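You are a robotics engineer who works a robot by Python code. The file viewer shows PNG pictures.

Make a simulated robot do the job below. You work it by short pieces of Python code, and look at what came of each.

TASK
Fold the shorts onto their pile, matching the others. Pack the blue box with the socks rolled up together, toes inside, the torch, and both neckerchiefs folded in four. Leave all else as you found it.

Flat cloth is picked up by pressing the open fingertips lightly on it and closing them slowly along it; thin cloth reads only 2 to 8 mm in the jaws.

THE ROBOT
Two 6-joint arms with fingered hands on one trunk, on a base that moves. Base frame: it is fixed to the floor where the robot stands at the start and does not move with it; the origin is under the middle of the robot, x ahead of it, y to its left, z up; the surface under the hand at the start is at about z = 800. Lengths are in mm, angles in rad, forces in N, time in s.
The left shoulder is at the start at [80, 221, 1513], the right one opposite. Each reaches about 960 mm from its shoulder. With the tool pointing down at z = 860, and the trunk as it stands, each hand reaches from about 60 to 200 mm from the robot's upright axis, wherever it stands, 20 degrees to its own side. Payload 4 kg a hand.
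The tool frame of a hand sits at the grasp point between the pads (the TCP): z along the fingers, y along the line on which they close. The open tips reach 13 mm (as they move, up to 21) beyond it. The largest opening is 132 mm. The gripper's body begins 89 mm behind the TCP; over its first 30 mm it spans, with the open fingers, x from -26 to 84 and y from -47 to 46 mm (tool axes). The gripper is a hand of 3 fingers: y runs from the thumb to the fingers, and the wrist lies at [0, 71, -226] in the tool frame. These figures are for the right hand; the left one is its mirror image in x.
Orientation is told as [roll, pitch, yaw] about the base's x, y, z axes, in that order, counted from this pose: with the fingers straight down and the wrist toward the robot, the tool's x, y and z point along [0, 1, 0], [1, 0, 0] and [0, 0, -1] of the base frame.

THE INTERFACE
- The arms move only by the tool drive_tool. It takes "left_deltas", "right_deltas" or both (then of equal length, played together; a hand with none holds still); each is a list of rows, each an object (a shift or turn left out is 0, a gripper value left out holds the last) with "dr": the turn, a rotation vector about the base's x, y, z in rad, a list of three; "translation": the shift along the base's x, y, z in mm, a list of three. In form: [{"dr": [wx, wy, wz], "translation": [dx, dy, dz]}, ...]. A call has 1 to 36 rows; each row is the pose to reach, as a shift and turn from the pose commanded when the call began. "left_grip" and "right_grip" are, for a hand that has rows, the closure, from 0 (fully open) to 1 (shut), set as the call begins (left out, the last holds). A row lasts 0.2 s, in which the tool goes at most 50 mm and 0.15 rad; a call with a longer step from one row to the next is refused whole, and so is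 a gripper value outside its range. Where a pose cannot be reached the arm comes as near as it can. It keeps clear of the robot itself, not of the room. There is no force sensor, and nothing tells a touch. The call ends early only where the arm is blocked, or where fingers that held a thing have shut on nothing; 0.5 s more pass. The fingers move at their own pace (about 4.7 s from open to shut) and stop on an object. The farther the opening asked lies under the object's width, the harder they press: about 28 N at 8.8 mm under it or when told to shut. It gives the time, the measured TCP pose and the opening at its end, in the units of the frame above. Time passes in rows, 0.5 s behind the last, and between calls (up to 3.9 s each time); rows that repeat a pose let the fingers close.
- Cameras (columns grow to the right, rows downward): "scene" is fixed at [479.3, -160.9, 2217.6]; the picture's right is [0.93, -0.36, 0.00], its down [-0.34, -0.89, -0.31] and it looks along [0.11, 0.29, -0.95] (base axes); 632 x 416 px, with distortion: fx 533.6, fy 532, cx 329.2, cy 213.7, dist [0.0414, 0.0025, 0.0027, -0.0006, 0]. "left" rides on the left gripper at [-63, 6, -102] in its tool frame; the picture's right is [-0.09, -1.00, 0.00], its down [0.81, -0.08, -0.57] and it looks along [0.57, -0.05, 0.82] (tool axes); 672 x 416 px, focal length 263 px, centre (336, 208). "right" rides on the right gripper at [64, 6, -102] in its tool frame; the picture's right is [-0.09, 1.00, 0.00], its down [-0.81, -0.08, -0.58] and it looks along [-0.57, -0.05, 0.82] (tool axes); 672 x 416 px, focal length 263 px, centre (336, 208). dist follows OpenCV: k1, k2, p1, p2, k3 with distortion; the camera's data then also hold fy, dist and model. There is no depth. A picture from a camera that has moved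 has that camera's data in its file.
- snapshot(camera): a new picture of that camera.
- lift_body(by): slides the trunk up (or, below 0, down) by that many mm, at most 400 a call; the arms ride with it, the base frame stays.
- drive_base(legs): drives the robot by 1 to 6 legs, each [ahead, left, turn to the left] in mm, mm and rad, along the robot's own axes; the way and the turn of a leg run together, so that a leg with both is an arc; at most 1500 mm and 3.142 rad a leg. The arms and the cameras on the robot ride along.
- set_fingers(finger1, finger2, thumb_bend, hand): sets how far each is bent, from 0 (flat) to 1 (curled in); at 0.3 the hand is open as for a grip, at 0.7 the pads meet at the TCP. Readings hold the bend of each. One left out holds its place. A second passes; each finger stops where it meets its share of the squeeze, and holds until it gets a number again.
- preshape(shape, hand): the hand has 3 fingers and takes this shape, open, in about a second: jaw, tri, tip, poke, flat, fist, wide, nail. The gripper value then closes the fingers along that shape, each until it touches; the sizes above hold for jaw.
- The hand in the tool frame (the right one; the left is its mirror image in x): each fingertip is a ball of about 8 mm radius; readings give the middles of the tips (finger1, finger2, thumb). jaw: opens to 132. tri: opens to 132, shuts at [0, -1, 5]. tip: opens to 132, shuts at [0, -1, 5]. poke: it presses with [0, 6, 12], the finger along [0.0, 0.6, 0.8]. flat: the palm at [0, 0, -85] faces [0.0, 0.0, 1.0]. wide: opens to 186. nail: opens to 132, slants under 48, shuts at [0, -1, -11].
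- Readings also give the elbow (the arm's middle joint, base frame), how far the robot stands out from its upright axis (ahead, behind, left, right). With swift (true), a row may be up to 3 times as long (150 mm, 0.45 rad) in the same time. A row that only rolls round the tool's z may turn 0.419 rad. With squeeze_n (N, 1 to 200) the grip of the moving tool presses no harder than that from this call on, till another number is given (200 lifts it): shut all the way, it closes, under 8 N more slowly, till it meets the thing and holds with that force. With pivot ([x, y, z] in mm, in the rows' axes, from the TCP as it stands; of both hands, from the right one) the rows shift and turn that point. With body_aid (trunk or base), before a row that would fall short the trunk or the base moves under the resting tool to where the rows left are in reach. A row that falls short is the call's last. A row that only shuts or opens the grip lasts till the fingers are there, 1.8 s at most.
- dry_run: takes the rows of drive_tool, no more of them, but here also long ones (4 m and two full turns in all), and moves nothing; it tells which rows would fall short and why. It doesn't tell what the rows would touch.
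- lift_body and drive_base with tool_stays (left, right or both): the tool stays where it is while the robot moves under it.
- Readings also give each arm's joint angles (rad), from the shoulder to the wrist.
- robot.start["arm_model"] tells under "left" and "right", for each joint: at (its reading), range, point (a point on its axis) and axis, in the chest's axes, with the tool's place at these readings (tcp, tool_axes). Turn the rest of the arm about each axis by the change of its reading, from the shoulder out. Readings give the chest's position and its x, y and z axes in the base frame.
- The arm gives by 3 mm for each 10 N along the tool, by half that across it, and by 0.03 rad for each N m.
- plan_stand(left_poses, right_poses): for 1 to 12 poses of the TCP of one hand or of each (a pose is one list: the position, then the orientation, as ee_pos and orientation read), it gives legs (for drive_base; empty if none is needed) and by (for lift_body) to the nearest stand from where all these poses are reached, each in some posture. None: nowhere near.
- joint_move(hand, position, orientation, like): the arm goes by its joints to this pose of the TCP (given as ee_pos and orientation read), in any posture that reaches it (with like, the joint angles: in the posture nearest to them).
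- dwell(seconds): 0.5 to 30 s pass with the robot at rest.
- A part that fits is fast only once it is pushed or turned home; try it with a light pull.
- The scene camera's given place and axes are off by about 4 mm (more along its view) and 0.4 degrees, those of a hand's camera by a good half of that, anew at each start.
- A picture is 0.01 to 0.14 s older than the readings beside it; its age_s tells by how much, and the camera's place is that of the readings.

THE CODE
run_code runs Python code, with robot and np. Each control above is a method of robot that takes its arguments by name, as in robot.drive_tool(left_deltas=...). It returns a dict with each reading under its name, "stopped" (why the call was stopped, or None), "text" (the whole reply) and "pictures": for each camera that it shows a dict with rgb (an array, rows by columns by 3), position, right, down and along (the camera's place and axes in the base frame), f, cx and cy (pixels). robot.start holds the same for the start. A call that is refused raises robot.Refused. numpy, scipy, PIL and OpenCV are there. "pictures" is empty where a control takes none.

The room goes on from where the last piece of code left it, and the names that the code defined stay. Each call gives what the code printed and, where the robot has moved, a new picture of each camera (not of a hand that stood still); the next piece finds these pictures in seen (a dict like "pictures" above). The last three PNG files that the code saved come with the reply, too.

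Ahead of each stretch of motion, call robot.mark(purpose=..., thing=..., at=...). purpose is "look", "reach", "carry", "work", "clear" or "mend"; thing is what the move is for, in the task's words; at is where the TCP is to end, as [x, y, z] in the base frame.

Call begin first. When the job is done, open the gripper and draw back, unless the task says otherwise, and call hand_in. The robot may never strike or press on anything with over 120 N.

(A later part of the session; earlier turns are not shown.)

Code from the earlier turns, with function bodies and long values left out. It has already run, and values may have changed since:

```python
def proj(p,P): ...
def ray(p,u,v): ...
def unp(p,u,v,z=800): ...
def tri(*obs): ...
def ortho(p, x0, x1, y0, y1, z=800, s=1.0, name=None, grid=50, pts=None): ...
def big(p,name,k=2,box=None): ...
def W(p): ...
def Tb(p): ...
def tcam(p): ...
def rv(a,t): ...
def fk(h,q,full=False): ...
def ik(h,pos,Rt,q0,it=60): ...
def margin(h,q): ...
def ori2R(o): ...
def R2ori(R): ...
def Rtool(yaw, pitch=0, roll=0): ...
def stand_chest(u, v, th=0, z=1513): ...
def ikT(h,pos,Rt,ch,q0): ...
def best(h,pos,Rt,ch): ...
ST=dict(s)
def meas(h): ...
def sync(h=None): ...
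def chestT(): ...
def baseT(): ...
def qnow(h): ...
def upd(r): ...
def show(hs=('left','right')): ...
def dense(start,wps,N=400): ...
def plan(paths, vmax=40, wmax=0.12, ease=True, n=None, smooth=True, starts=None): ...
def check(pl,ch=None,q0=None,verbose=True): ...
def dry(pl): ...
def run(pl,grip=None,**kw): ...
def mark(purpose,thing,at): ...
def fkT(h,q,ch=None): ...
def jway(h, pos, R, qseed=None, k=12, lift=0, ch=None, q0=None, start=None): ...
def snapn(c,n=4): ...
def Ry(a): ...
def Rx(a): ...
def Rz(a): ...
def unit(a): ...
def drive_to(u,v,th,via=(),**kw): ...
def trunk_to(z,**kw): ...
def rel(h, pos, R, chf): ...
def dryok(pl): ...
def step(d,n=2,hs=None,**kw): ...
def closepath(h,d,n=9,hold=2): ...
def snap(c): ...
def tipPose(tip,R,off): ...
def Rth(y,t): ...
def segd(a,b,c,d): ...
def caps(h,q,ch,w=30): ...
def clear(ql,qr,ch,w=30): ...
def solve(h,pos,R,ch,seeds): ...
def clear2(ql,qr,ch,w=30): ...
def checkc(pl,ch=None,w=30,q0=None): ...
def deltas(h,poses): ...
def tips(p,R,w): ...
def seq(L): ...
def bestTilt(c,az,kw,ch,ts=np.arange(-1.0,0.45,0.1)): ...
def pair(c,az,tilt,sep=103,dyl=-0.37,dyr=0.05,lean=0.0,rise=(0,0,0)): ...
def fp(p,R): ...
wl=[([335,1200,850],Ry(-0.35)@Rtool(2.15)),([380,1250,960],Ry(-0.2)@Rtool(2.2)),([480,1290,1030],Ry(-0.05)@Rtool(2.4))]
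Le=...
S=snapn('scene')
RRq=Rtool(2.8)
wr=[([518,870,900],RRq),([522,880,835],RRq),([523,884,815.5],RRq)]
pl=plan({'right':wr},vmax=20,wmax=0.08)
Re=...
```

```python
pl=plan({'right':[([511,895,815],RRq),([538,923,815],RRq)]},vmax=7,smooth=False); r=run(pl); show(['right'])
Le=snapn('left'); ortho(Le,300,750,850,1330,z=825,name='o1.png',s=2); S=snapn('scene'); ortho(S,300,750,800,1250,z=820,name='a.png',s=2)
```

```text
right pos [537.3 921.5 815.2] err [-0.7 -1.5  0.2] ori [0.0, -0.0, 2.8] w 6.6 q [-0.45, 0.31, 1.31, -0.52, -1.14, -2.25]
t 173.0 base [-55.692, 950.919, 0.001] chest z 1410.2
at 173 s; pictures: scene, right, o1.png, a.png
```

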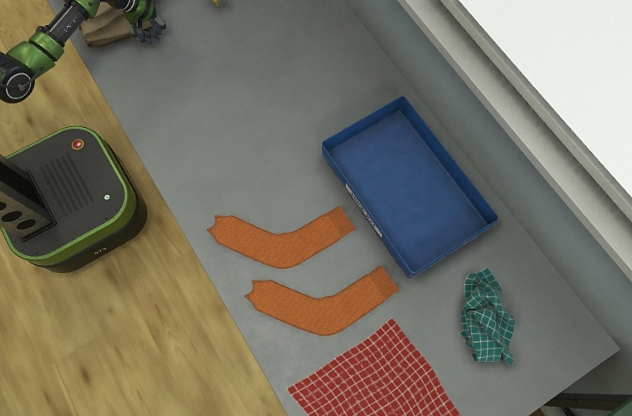

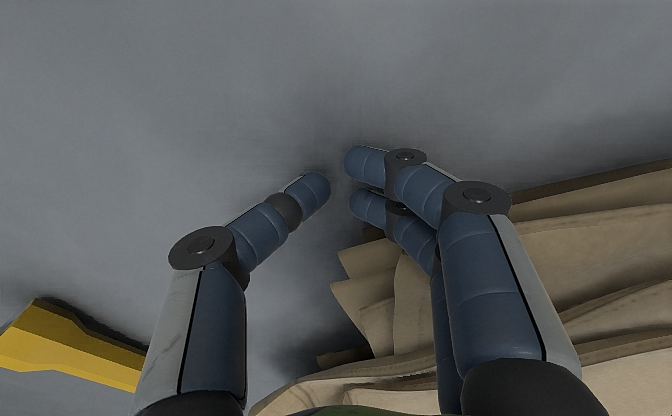

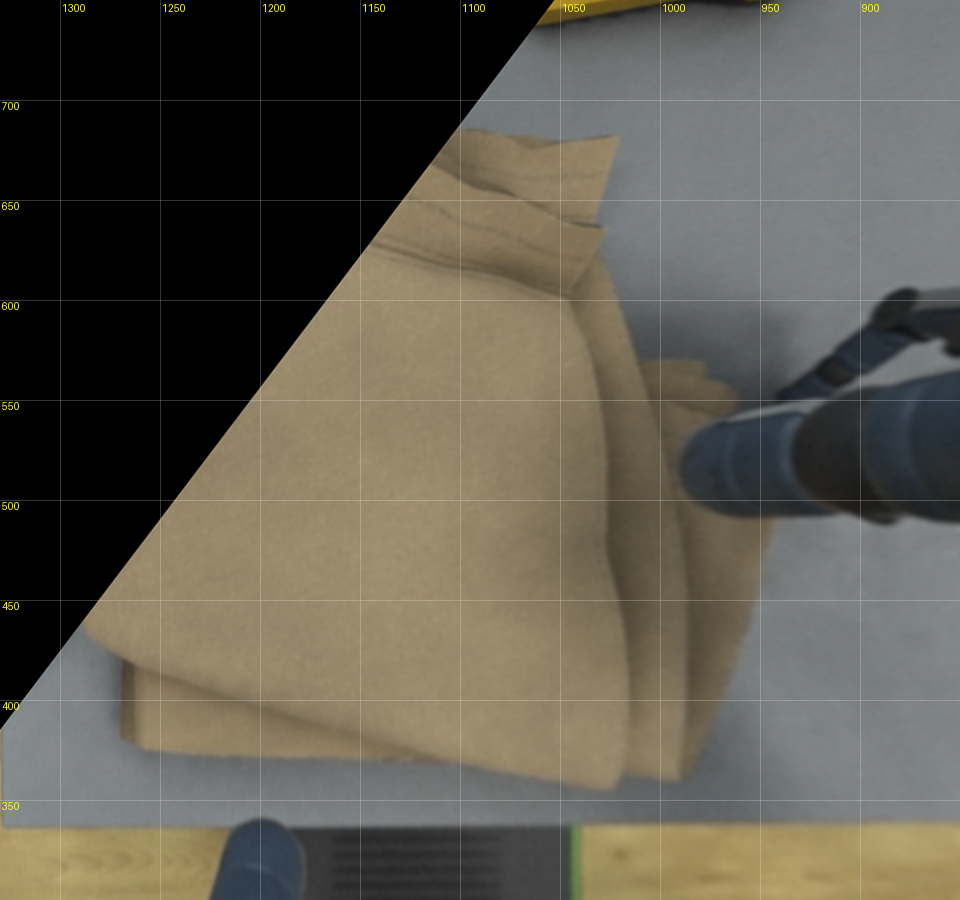

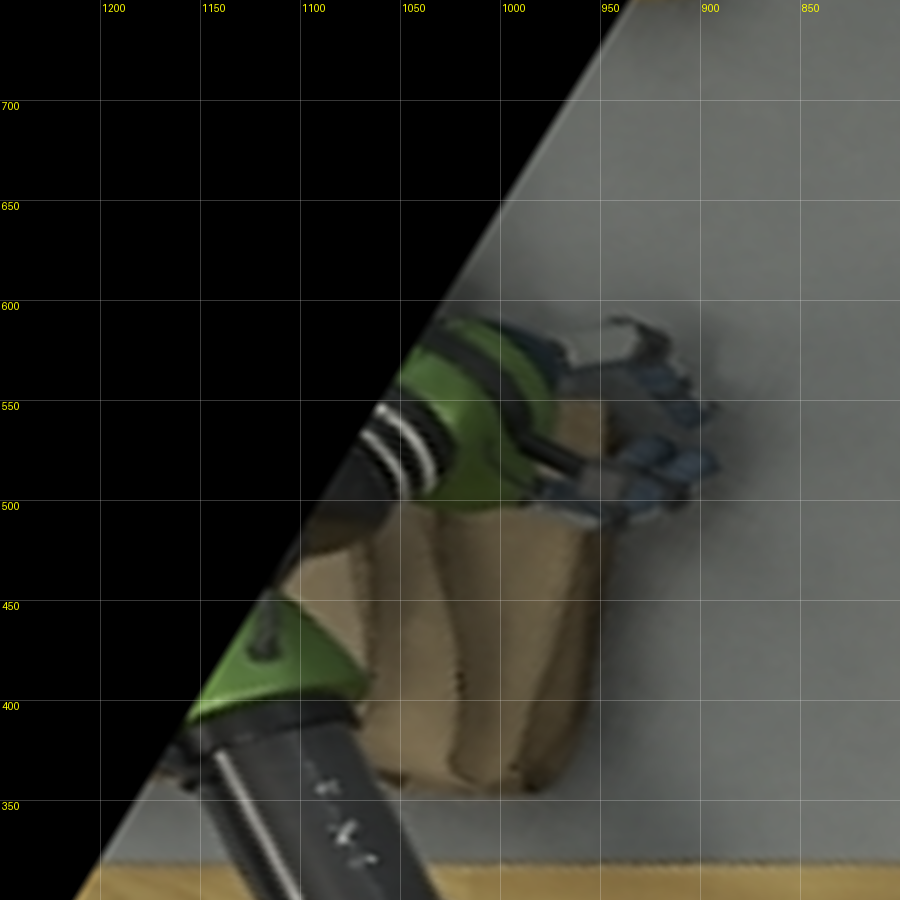

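```python
e=unit(-0.28); RG=Rz(-0.28)@Ry(-0.58)@Rtool(np.pi)
NL=np.array([424,1242,0.]); NR=np.array([372,1058,0.])
FG=np.array([0,25.5,5.3])  # opening 36
gl=tipPose(NL-4*e+[0,0,835],RG,FG)[0]; gr=tipPose(NR-4*e+[0,0,835],RG,FG)[0]; print(gl,gr,tips(gl,RG,36))
back=-45*e+[0,0,55]
wl=[([455,1190,1010],Ry(-0.15)@Rtool(2.5)),([420,1235,960],Rz(-0.28)@Ry(-0.4)@Rtool(np.pi-0.15)),(gl+back,RG)]
wr=[([525,905,850],RRq),([440,950,925],Rz(-0.28)@Ry(-0.3)@Rtool(np.pi)),(gr+back,RG)]
pl=plan({'left':wl,'right':wr},vmax=25,wmax=0.09); q=check(pl); checkc(pl,w=50)
check(plan({'left':[(gl,RG)],'right':[(gr,RG)]},starts={h:pl[h][-1] for h in pl}),q0=q)
if dryok(pl):
    mark('mend','shorts',gr); r=run(pl,grip={'left':0.725,'right':0.725}); show()
    Le=snapn('left'); Re=snapn('right'); tp=list(tips(gl,RG,36))+list(tips(gr,RG,36))
    ortho(Le,300,600,950,1330,z=845,name='o1.png',s=2.5,pts=tp); ortho(Re,300,600,950,1330,z=845,name='o2.png',s=2.5,pts=tp)
```

```text
[ 437.9 1238.   853.4] [ 385.9 1054.   853.4] [[ 416.8 1231.6  835. ]
 [ 423.5 1254.6  835. ]
 [ 461.6 1231.2  864.4]]
left rows 15 min margin 0.30 at 0 max dq 0.10 err 0.0000 q end [0.58, -0.39, 2.1, 1.1, -0.95, 1.97] low elbow [  11.9 1167.7 1033.7]
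right rows 15 min margin 0.46 at 14 max dq 0.11 err 0.0001 q end [-1.21, 0.09, 1.65, -1.27, -1.54, -1.75] low elbow [  46.7  761.4 1035.8]
clear (15, 'fore', 'wrist', 14)
left rows 4 min margin 0.50 at 0 max dq 0.08 err 0.0000 q end [0.45, -0.3, 1.87, 1.15, -0.78, 1.88] low elbow [ -45.2 1138.6 1040.9]
right rows 4 min margin 0.49 at 0 max dq 0.06 err 0.0000 q end [-1.1, 0.11, 1.46, -1.27, -1.39, -1.62] low elbow [  47.8  794.9 1040.3]
left pos [ 393.8 1250.   908.7] err [-0.8 -0.5  0.3] ori [-0.01, 0.58, 2.86] w 36.8 q [0.58, -0.4, 2.11, 1.09, -0.96, 1.97]
right pos [ 341.8 1066.   908.7] err [-0.8 -0.4  0.3] ori [0.0, 0.58, 2.86] w 36.4 q [-1.22, 0.08, 1.66, -1.27, -1.55, -1.75]
t 176.6 base [-55.692, 950.919, 0.001] chest z 1410.3
at 177 s; pictures: scene, right, left, o1.png, o2.png
```

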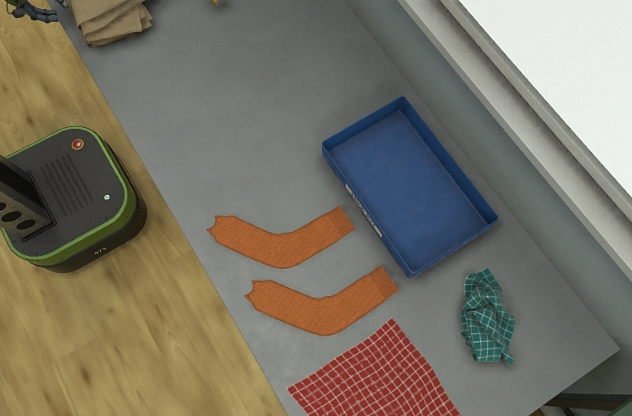

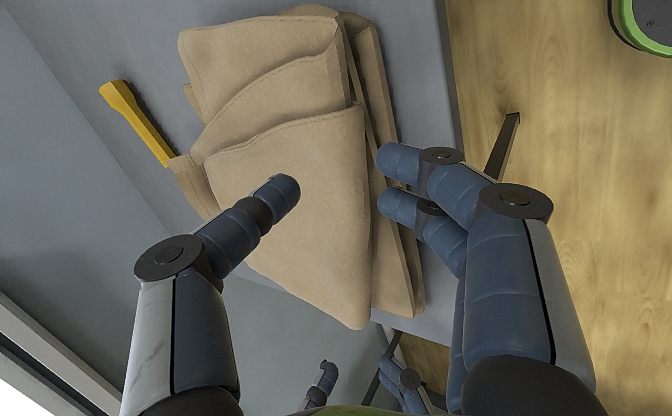

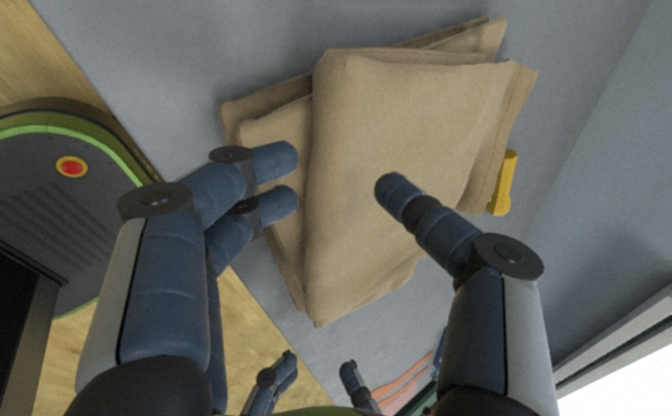

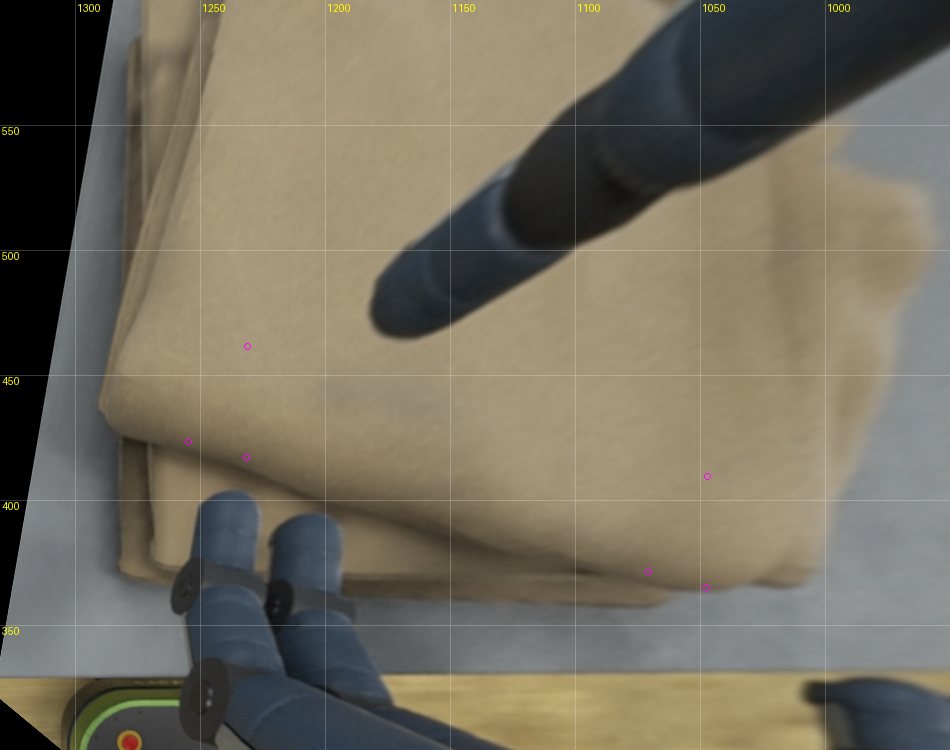

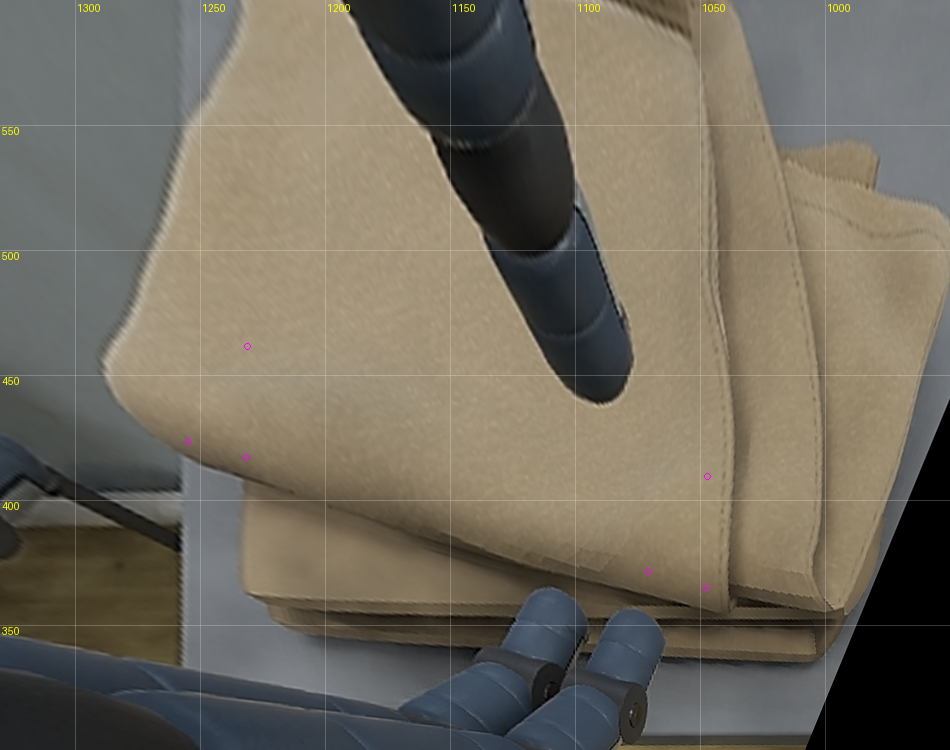

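```python
e=unit(-0.28); RG=Rz(-0.28)@Ry(-0.19)@Rtool(np.pi)
NL=np.array([416,1240,0.]); NR=np.array([366,1068,0.])
THo=np.array([0,-35.7,4.3])
gl=tipPose(NL+60*e+[0,0,848],RG,THo)[0]; gr=tipPose(NR+60*e+[0,0,848],RG,THo)[0]; print(gl,gr,tips(gl,RG,54))
wl=[(gl-10*e+[0,0,25],RG),(gl,RG)]; wr=[(gr-10*e+[0,0,25],RG),(gr,RG)]
pl=plan({'left':wl,'right':wr},vmax=12,wmax=0.07); q=check(pl); checkc(pl,w=54)
if dryok(pl):
    r=run(pl,grip={'left':0.59,'right':0.59}); show()
```

```text
[ 439.2 1233.3  845.5] [ 389.2 1061.3  845.5] [[ 404.3 1230.9  833.8]
 [ 410.9 1254.   833.8]
 [ 473.7 1223.4  848. ]]
left rows 10 min margin 0.47 at 0 max dq 0.11 err 0.0001 q end [0.29, -0.15, 1.89, 0.52, -1.0, 2.46] low elbow [   2.2 1166.3 1034.1]
right rows 10 min margin 0.47 at 0 max dq 0.07 err 0.0001 q end [-0.95, 0.17, 1.52, -0.83, -1.39, -1.89] low elbow [  47.   796.6 1040.9]
clear (18, 'fore', 'wrist', 0)
left pos [ 438.4 1233.1  850.2] err [-0.8 -0.3  4.7] ori [-0.0, 0.18, 2.86] w 54.5 q [0.29, -0.16, 1.91, 0.51, -1.02, 2.47]
right pos [ 387.7 1061.1  846.3] err [-1.4 -0.2  0.8] ori [-0.0, 0.19, 2.86] w 53.3 q [-0.95, 0.17, 1.54, -0.84, -1.4, -1.88]
t 179.0 base [-55.79, 950.939, 0.001] chest z 1410.5
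at 179 s; pictures: scene, right, left
```

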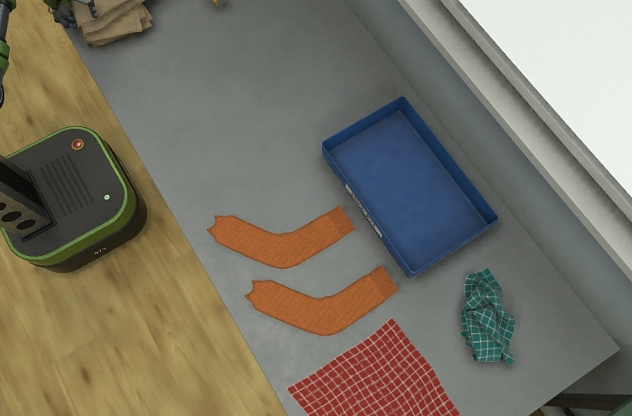

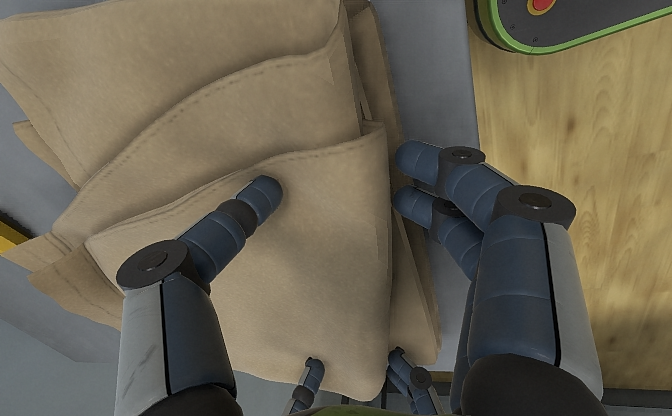

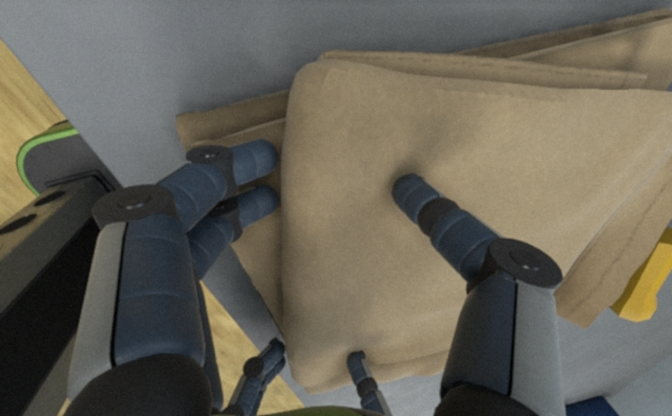

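```python
RG=Rz(-0.28)@Ry(-0.115)@Rtool(np.pi); RG2=Rz(-0.28)@Ry(-0.05)@Rtool(np.pi)
out={}
for h,N in(('left',NL),('right',NR)):
    t=N+60*e+[0,0,848]
    out[h]=[tipPose(t,RG,THo)]*2
r=run(out); show()
out={}
for h,N in(('left',NL),('right',NR)):
    t=N+60*e+[0,0,848]; L=[]
    for i in range(12):
        f=min(1,(i+1)/8); L.append(tipPose(t,Rz(-0.28)@Ry(-0.115+0.06*f)@Rtool(np.pi),[0,-35.7+20*f,4.3]))
    out[h]=L
r=run(out,grip={'left':1,'right':1}); show(); print(ST['left_fingertips'],ST['right_fingertips'])
```

```text
left pos [ 439.1 1233.1  850.4] err [ 0.  -0.2  2.2] ori [0.0, 0.12, 2.86] w 52.6 q [0.26, -0.12, 1.9, 0.44, -1.09, 2.53]
right pos [ 388.2 1061.   849.6] err [-0.9 -0.3  1.4] ori [-0.0, 0.12, 2.86] w 52.9 q [-0.92, 0.18, 1.55, -0.76, -1.42, -1.94]
t 180.0 base [-55.692, 950.919, 0.001] chest z 1410.2
left pos [ 457.7 1226.5  852.9] err [-0.7 -1.3  1.5] ori [0.0, 0.05, 2.86] w 8.8 q [0.22, -0.05, 1.85, 0.36, -1.14, 2.61]
right pos [ 408.1 1056.1  853.3] err [-0.2  0.2  1.9] ori [-0.01, 0.06, 2.86] w 15.5 q [-0.85, 0.22, 1.53, -0.68, -1.41, -2.01]
t 183.0 base [-55.692, 950.919, 0.001] chest z 1410.2
[[-11.8, 7.7, 5.0], [12.1, 8.1, 5.9], [0.3, -13.7, 2.1]] [[11.5, 5.1, 3.1], [-11.7, 7.6, 3.3], [0.2, -15.3, 1.4]]
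at 183 s; pictures: scene, right, left
```

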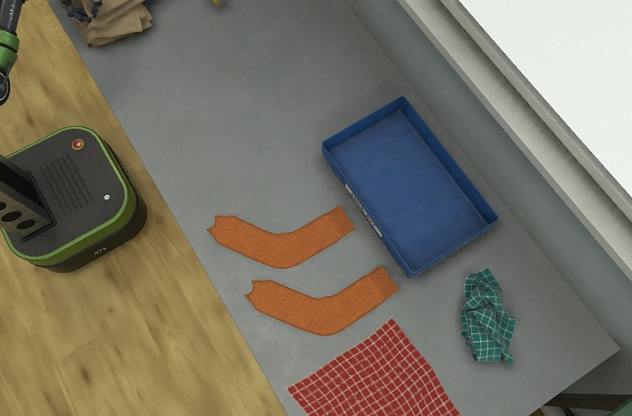

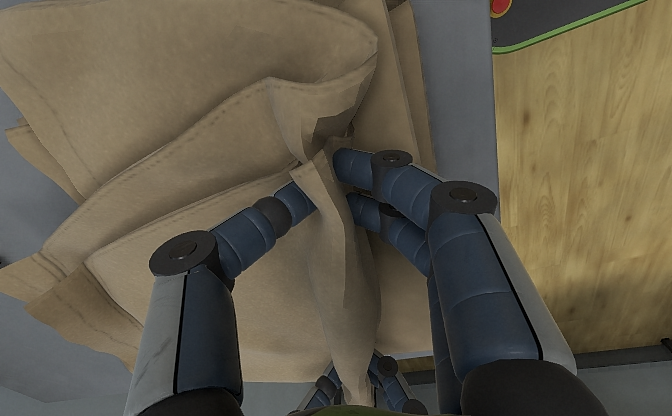

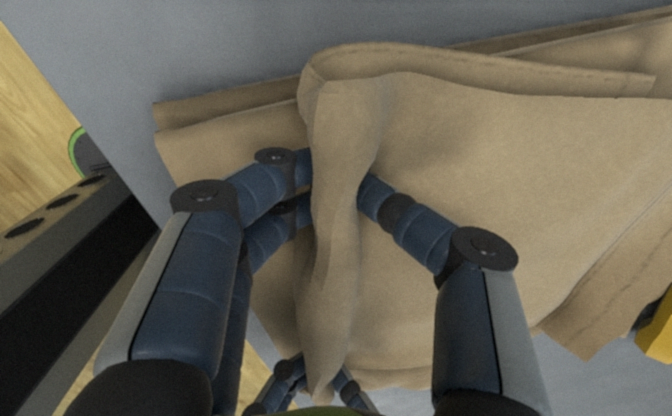

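```python
THc=np.array([0,-14.5,3.])
def pk(u,z,tilt,v=1125.5,az=-0.04,yl=2.88,yr=3.05,sep=180):
    n=unit(az+np.pi/2); c=np.array([u,v,z],float)
    return {'left':tipPose(c+n*sep/2,Ry(tilt)@Rtool(yl),THc),'right':tipPose(c-n*sep/2,Ry(tilt)@Rtool(yr),THc)}
def seqp(L): return {h:[P[h] for P in L] for h in('left','right')}
L=[pk(470,920,-0.08,v=1131,az=-0.28,yl=2.86,yr=2.86),pk(560,1040,-0.15,v=1112,az=-0.25,yl=2.86,yr=2.9),pk(630,1092,-0.2,v=1115,az=-0.12),pk(680,1080,-0.2)]
pl=plan(seqp(L),vmax=20,wmax=0.07); q=check(pl); checkc(pl,w=10)
L2=[pk(680,1040,-0.2),pk(660,1005,-0.2),pk(605,982,-0.22),pk(510,930,-0.25),pk(432,858,-0.25)]
check(plan(seqp(L2),starts={h:pl[h][-1] for h in pl}),q0=q)
if dryok(pl):
    r=run(pl); show()
    Le=snapn('left'); Re=snapn('right'); big(Le,'o1.png',2); big(Re,'o2.png',2)
```

```text
left rows 21 min margin 0.17 at 15 max dq 0.06 err 0.0002 q end [0.12, 0.59, 1.59, 0.27, -1.33, 2.79] low elbow [  46.4 1177.2 1034.6]
right rows 21 min margin 0.42 at 17 max dq 0.09 err 0.0000 q end [-0.53, 0.78, 1.25, -0.49, -1.27, -2.55] low elbow [ 101.8  821.2 1054.3]
clear (48, 'fore', 'wrist', 0)
left rows 11 min margin 0.22 at 0 max dq 0.12 err 0.0000 q end [0.23, -0.25, 1.99, 0.45, -0.9, 2.5] low elbow [  31.3 1173.7 1033.8]
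right rows 11 min margin 0.47 at 0 max dq 0.13 err 0.0001 q end [-0.86, 0.08, 1.65, -0.78, -1.18, -2.08] low elbow [  66.   782.5 1040.3]
left pos [ 669.  1218.7 1079.6] err [-0.2 -0.5 -0.6] ori [-0.05, 0.19, 2.88] w 8.8 q [0.12, 0.58, 1.63, 0.26, -1.36, 2.8]
right pos [ 661.6 1037.1 1079.4] err [-0.   0.2 -0.7] ori [-0.01, 0.19, 3.05] w 15.0 q [-0.54, 0.76, 1.29, -0.49, -1.29, -2.55]
t 187.7 base [-55.692, 950.919, 0.001] chest z 1410.2
at 188 s; pictures: scene, right, left, o1.png, o2.png
```

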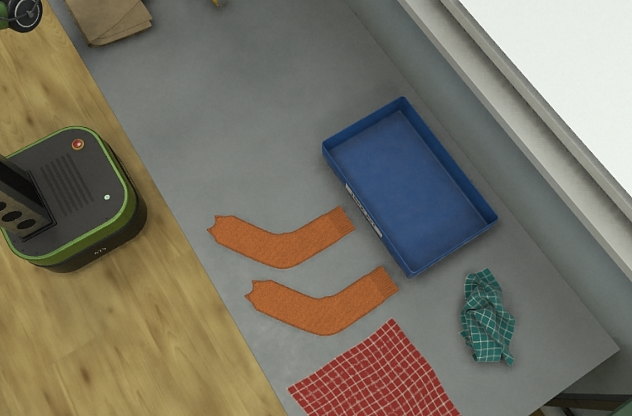

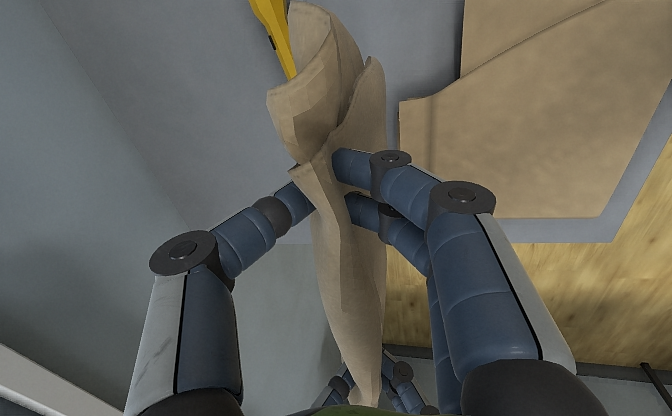

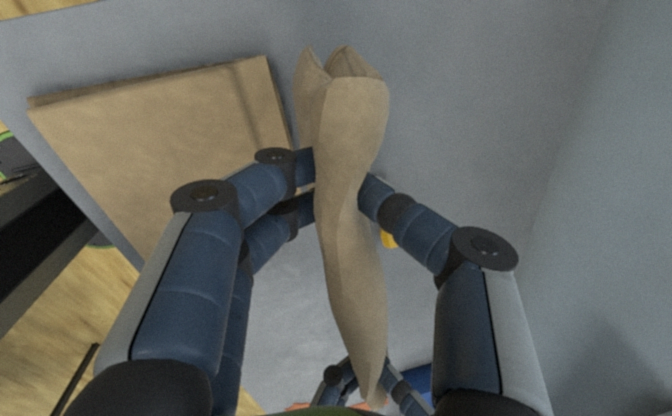

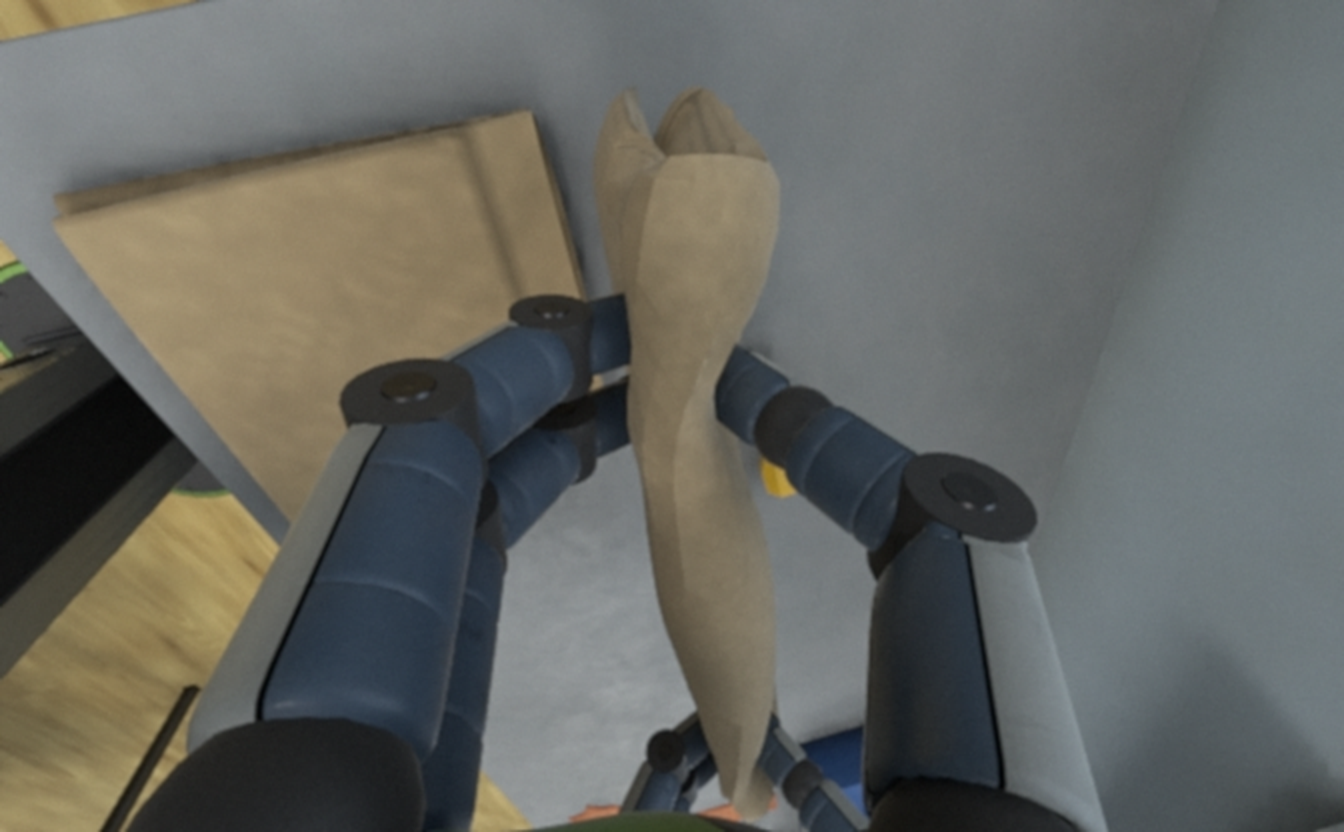

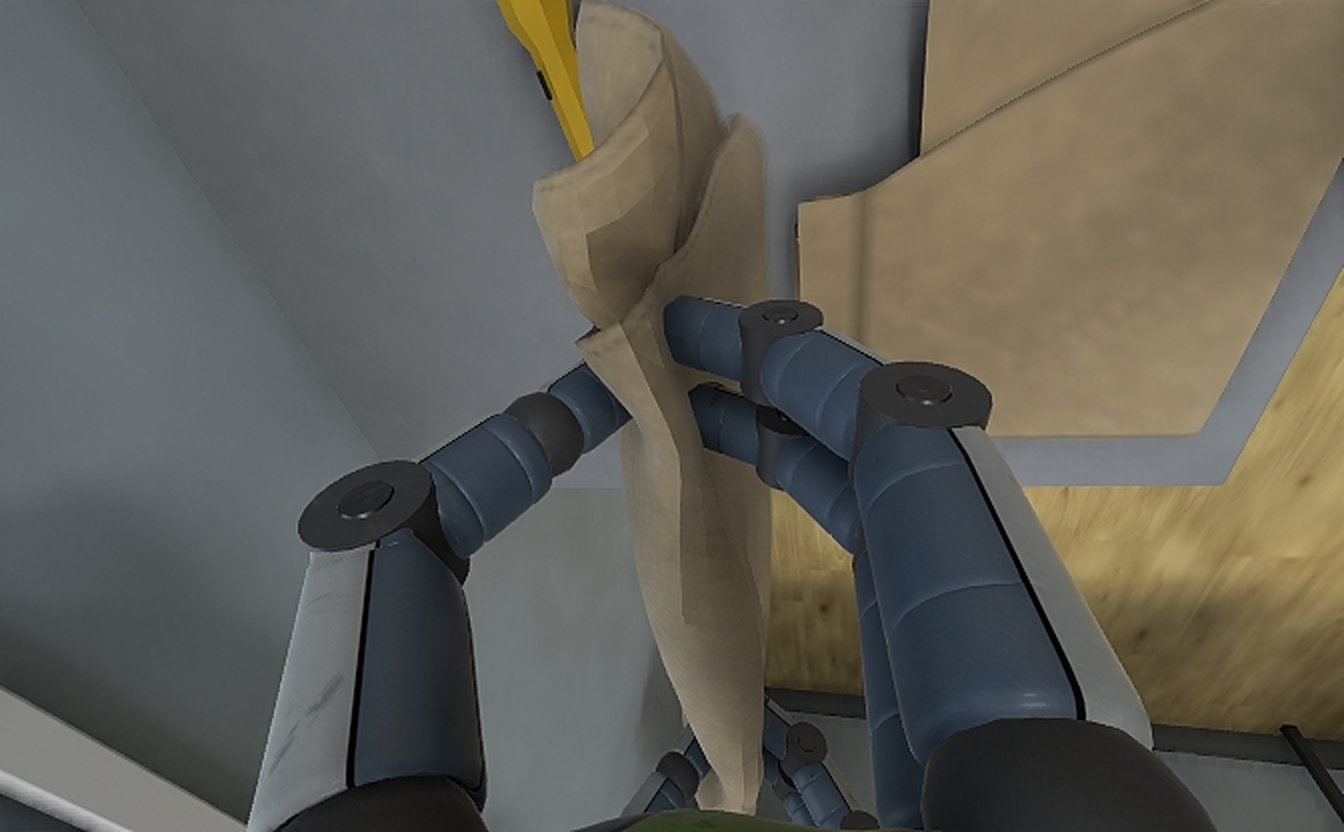

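```python
print('back left',unp(Le,266,55.5,825),'front left',unp(Le,27,110,825),'waist right',unp(Re,399.5,101.5,825),'front left R',unp(Re,600,216,825))
S=snapn('scene'); ortho(S,300,750,800,1250,z=820,name='a.png',s=2)
```

```text
back left [ 644.9 1263.9  825. ] front left [ 378.6 1260.4  825. ] waist right [ 635.2 1066.9  825. ] front left R [ 372.2 1257.9  825. ]
at 192 s; pictures: a.png
```

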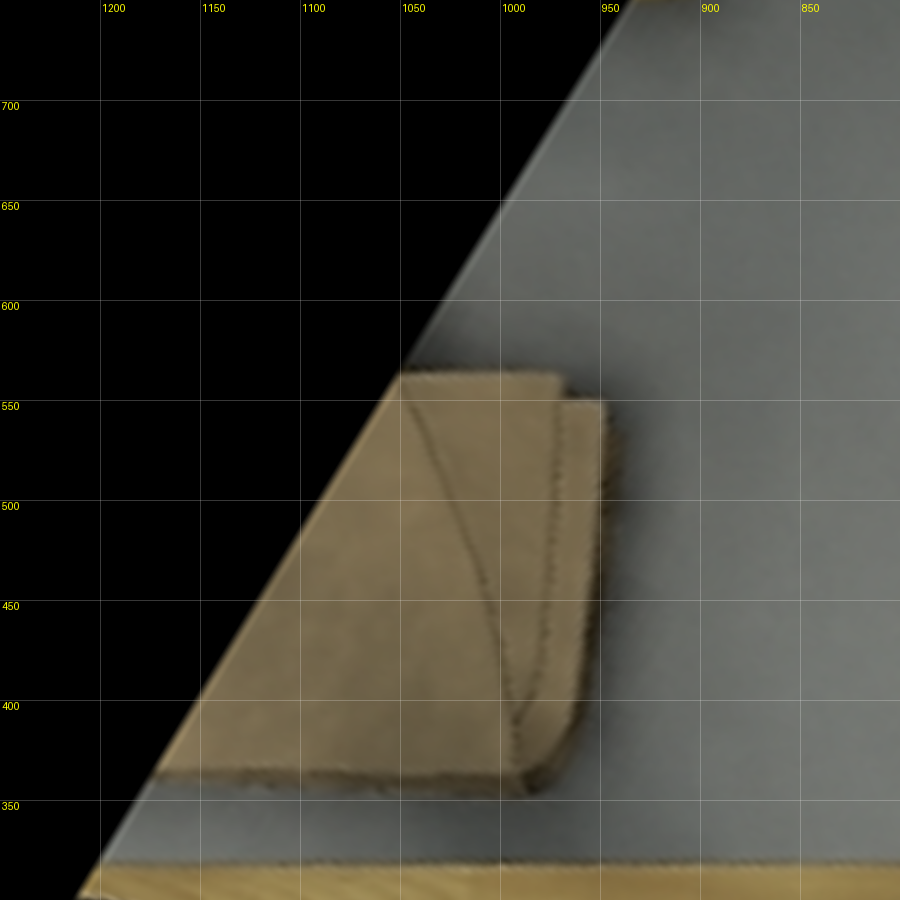

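```python
kw=dict(v=1131,az=-0.03)
L2=[pk(682,1040,-0.2,**kw),pk(662,1005,-0.2,**kw),pk(605,982,-0.24,**kw),pk(510,932,-0.33,**kw),pk(428,862,-0.45,**kw)]
pl=plan(seqp(L2),vmax=14,wmax=0.06); check(pl); checkc(pl,w=10)
if dryok(pl):
    mark('carry','shorts',pl['right'][-1][0]); r=run(pl); show()
    Le=snapn('left'); Re=snapn('right'); ortho(Le,300,750,850,1330,z=838,name='o1.png',s=2); ortho(Re,300,750,850,1330,z=838,name='o2.png',s=2); S=snapn('scene'); ortho(S,300,750,800,1250,z=830,name='a.png',s=2)
```

```text
left rows 28 min margin 0.21 at 0 max dq 0.06 err 0.0000 q end [0.29, -0.37, 2.01, 0.72, -0.68, 2.2] low elbow [  23.  1172.  1033.3]
right rows 28 min margin 0.46 at 0 max dq 0.05 err 0.0000 q end [-0.95, 0.02, 1.64, -1.04, -1.12, -1.87] low elbow [  50.4  768.2 1036.5]
clear (70, 'wrist', 'wrist', 0)
left pos [ 416.7 1224.   858.8] err [-0.1 -0.7  0.2] ori [-0.13, 0.44, 2.86] w 8.7 q [0.29, -0.38, 2.01, 0.71, -0.67, 2.21]
right pos [ 410.8 1042.   858.2] err [-0.2 -0.4 -0.2] ori [-0.05, 0.44, 3.04] w 15.0 q [-0.96, 0.02, 1.65, -1.04, -1.12, -1.86]
t 198.0 base [-55.692, 950.919, 0.001] chest z 1410.4
at 198 s; pictures: scene, right, left, o1.png, o2.png, a.png
```

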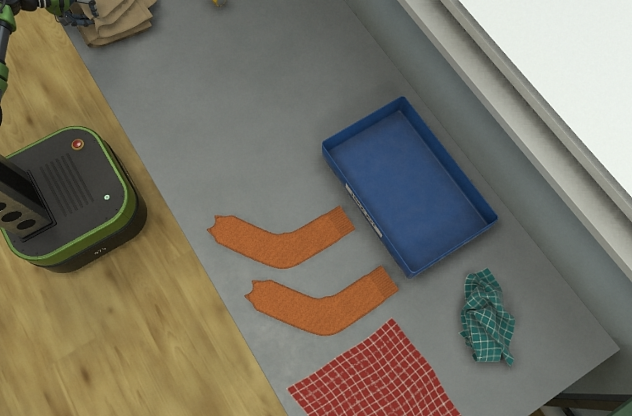

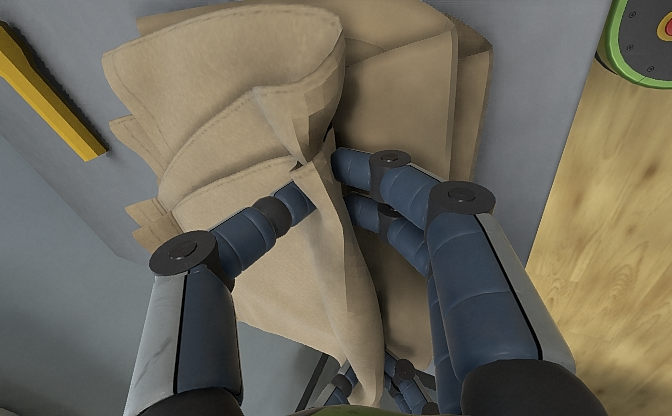

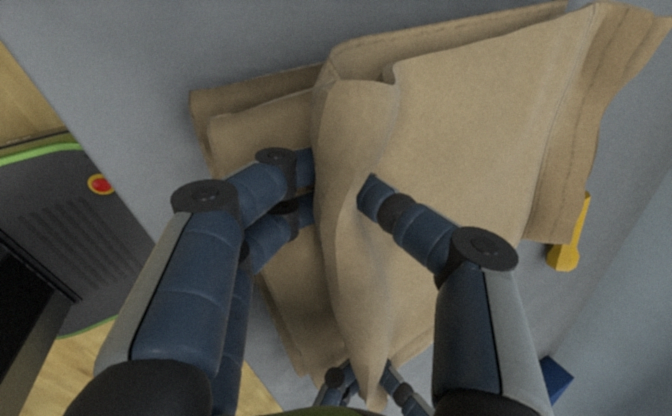

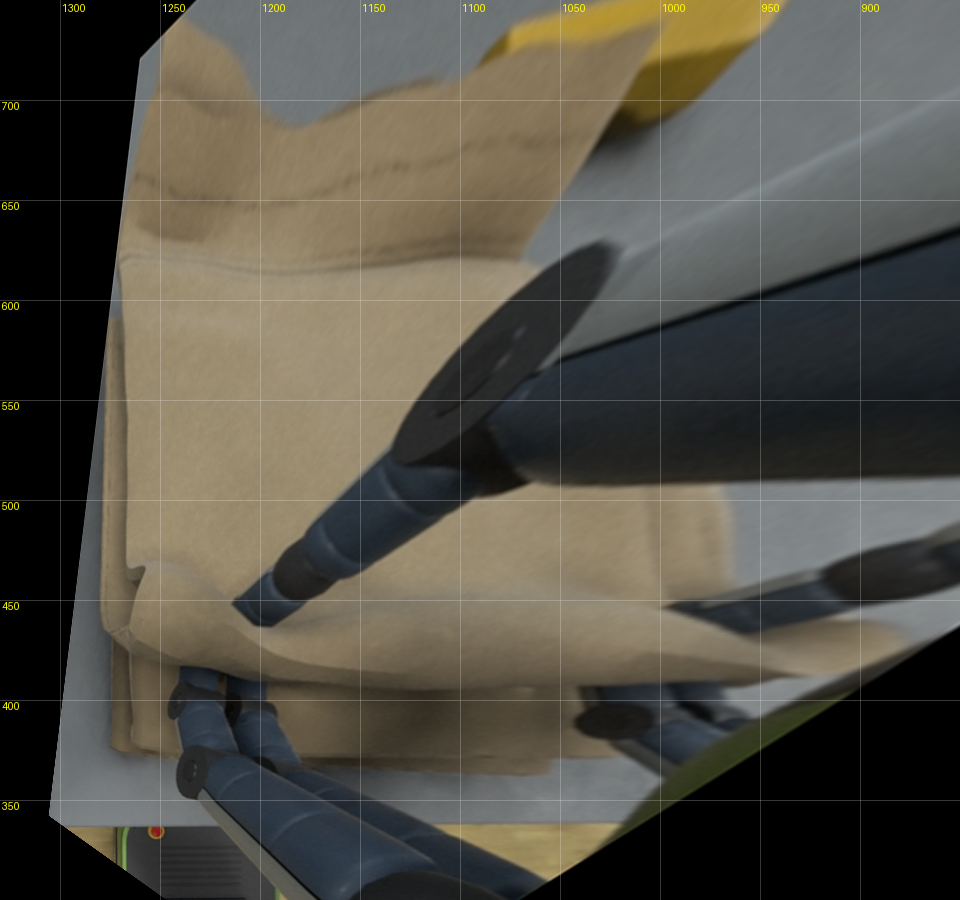

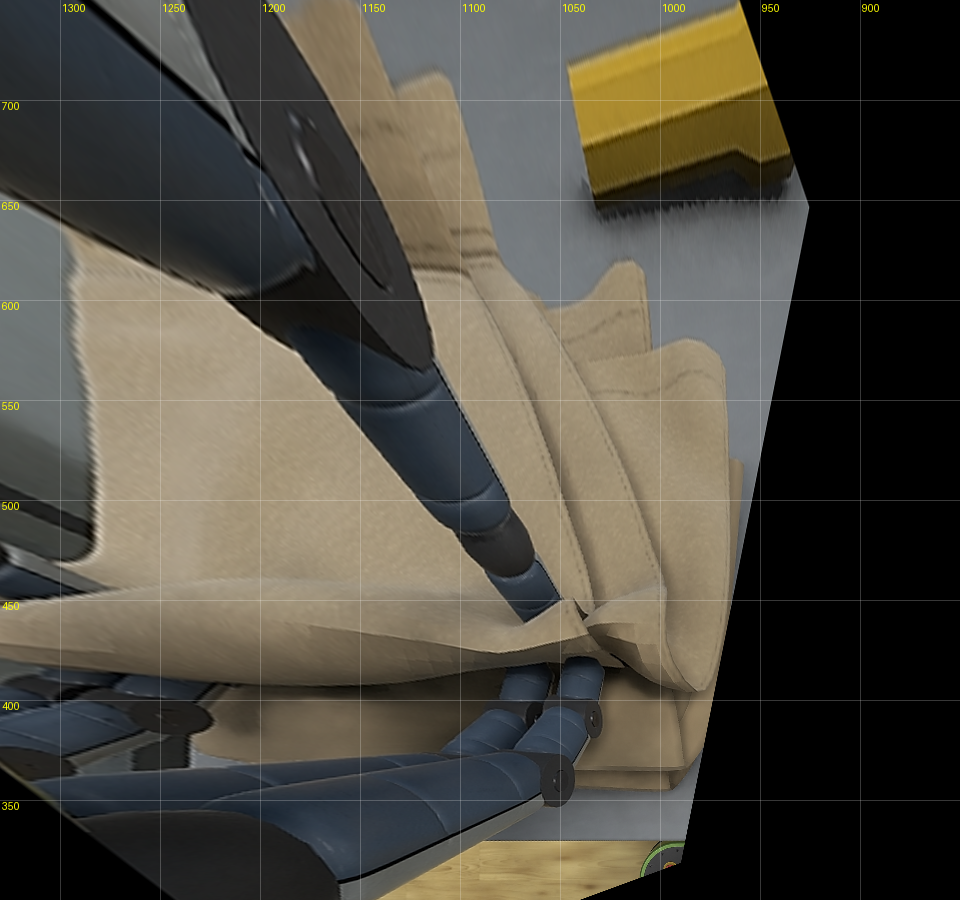

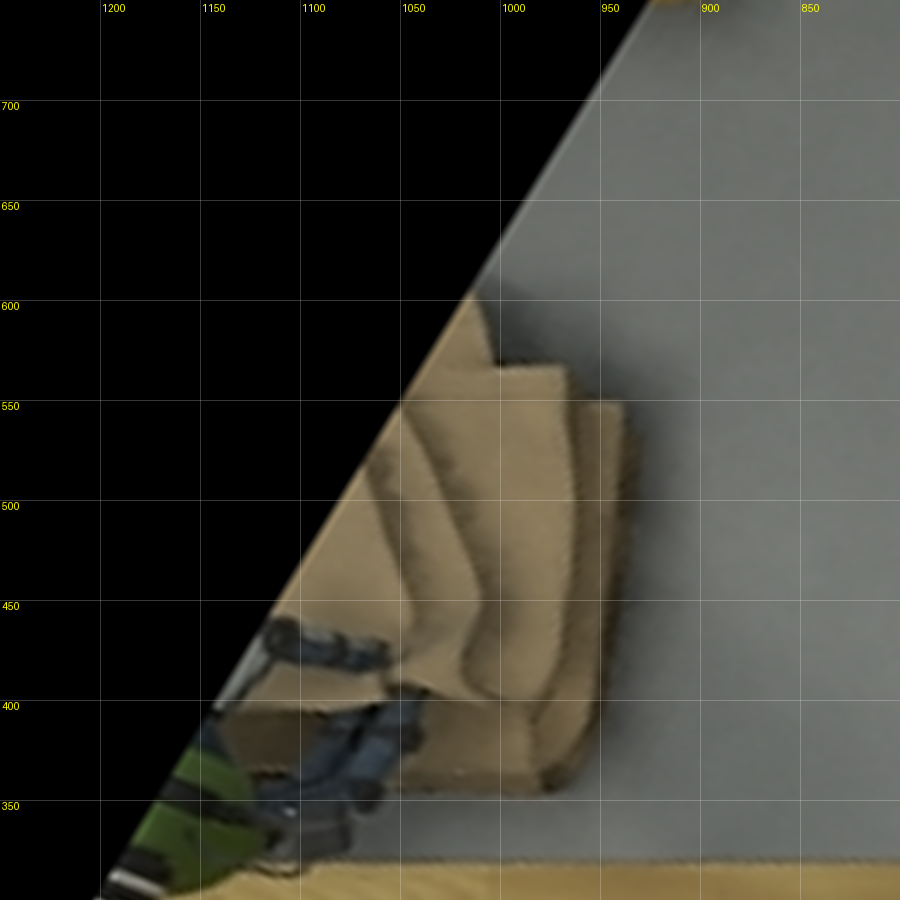

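```python
r=run(plan(seqp([pk(413,861,-0.45,**kw)]),vmax=6))
def pk2(u,z,tilt,w,**k_):
    global THc
    o=THc; THc=np.array([0,-w/2-8.5,4.]); P=pk(u,z,tilt,**k_); THc=o; return P
Ls=[pk2(415-1.0*i,862+0.6*i,-0.45+0.02*i,12+min(38,5.3*i),**kw) for i in range(1,10)]
pl=seqp(Ls); st={h:pl[h][-1] for h in pl}
p2=plan(seqp([pk2(375,866,-0.27,50,**kw),pk2(348,872,-0.27,50,**kw),pk2(345,920,-0.2,50,**kw)]),vmax=12,starts=st)
pl={h:pl[h]+p2[h] for h in pl}; check(pl)
if dryok(pl):
    mark('clear','shorts',pl['right'][-1][0]); r=run(pl,grip={'left':0.62,'right':0.62}); show()
    Le=snapn('left'); Re=snapn('right'); ortho(Le,300,750,850,1330,z=842,name='o1.png',s=2); ortho(Re,300,750,850,1330,z=842,name='o2.png',s=2); S=snapn('scene'); ortho(S,300,750,800,1250,z=830,name='a.png',s=2)
```

```text
left rows 20 min margin 0.22 at 19 max dq 0.05 err 0.0002 q end [0.39, -0.48, 2.35, 0.51, -1.13, 2.43] low elbow [ -75.9 1139.6 1047.4]
right rows 20 min margin 0.51 at 19 max dq 0.04 err 0.0001 q end [-1.07, -0.01, 1.96, -0.79, -1.5, -2.1] low elbow [  28.8  745.6 1034.4]
left hand would fall short: row 11, 12, 13, 14, 15, 16, 17, 18, 19, 20 (row 11: the arm would meet the robot's body; short by 5.0 mm and 0.0 rad; no clear posture reaches the last pose from here; it does with the base 71.0 mm ahead and 71.0 to the left; it does with the tool turned by [-0.262, 0.017, -0.052] rad about the base axes; with body_aid the robot looks for a place from which the rows are in reach)
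left fingertips at the last pose, as now bent (base frame): [[62.0, 1280.0, 913.0], [62.0, 1256.0, 910.0], [82.0, 1267.0, 919.0]]
right fingertips at the last pose, as now bent (base frame): [[93.0, 1071.0, 913.0], [87.0, 1095.0, 914.0], [111.0, 1085.0, 920.0]]
at 200 s; pictures: scene, right, left
```

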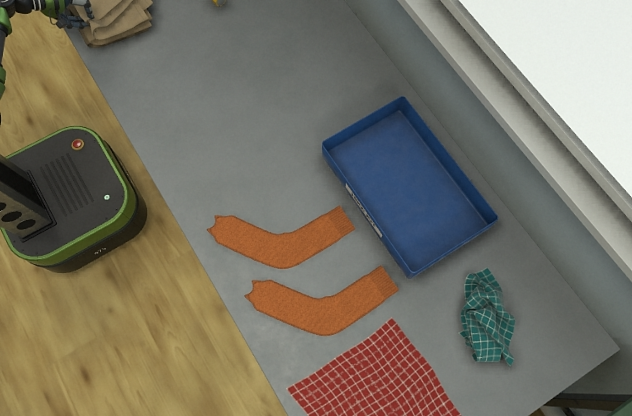

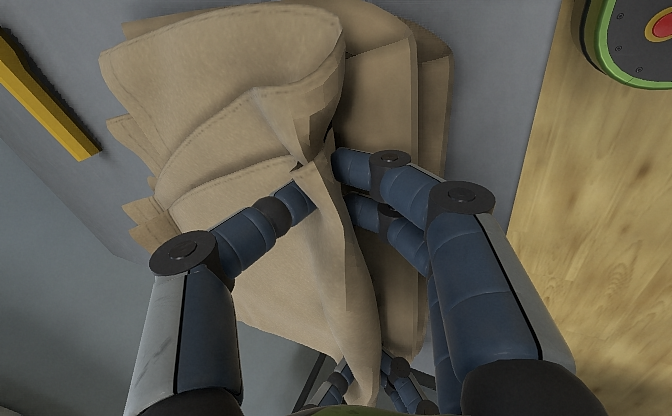

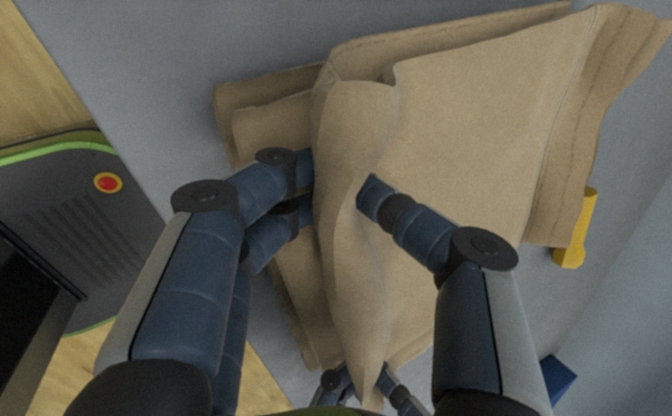

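```python
Ls=[pk2(414-1.0*i,861+0.6*i,-0.45+0.04*i,12+min(38,5.3*i),**kw) for i in range(1,10)]
pl=seqp(Ls); st={h:pl[h][-1] for h in pl}
p2=plan(seqp([pk2(380,864,-0.02,50,**kw),pk2(358,870,0.05,50,**kw),pk2(365,925,0.05,50,**kw)]),vmax=12,starts=st)
pl={h:pl[h]+p2[h] for h in pl}; check(pl)
if dryok(pl):
    mark('clear','shorts',pl['right'][-1][0]); r=run(pl,grip={'left':0.62,'right':0.62}); show()
    Le=snapn('left'); Re=snapn('right'); ortho(Le,300,750,850,1330,z=842,name='o1.png',s=2); ortho(Re,300,750,850,1330,z=842,name='o2.png',s=2); S=snapn('scene'); ortho(S,300,750,800,1250,z=830,name='a.png',s=2)
```

```text
left rows 20 min margin 0.28 at 19 max dq 0.06 err 0.0001 q end [0.29, -0.24, 2.28, 0.33, -1.48, 2.66] low elbow [ -30.  1156.7 1037.3]
right rows 20 min margin 0.38 at 19 max dq 0.05 err 0.0001 q end [-0.91, 0.12, 1.91, -0.53, -1.63, -2.28] low elbow [  44.6  764.8 1036.4]
left pos [ 339.2 1229.5  930.8] err [ 3.6 -0.1  0.2] ori [0.01, -0.05, 2.88] w 50.6 q [0.28, -0.24, 2.29, 0.33, -1.48, 2.66]
right pos [ 328.8 1043.7  930.1] err [-0.4 -0.4 -0.6] ori [0.0, -0.05, 3.05] w 50.6 q [-0.92, 0.11, 1.92, -0.54, -1.64, -2.28]
t 207.9 base [-55.692, 950.919, 0.001] chest z 1410.4
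at 208 s; pictures: scene, right, left, o1.png, o2.png, a.png
```

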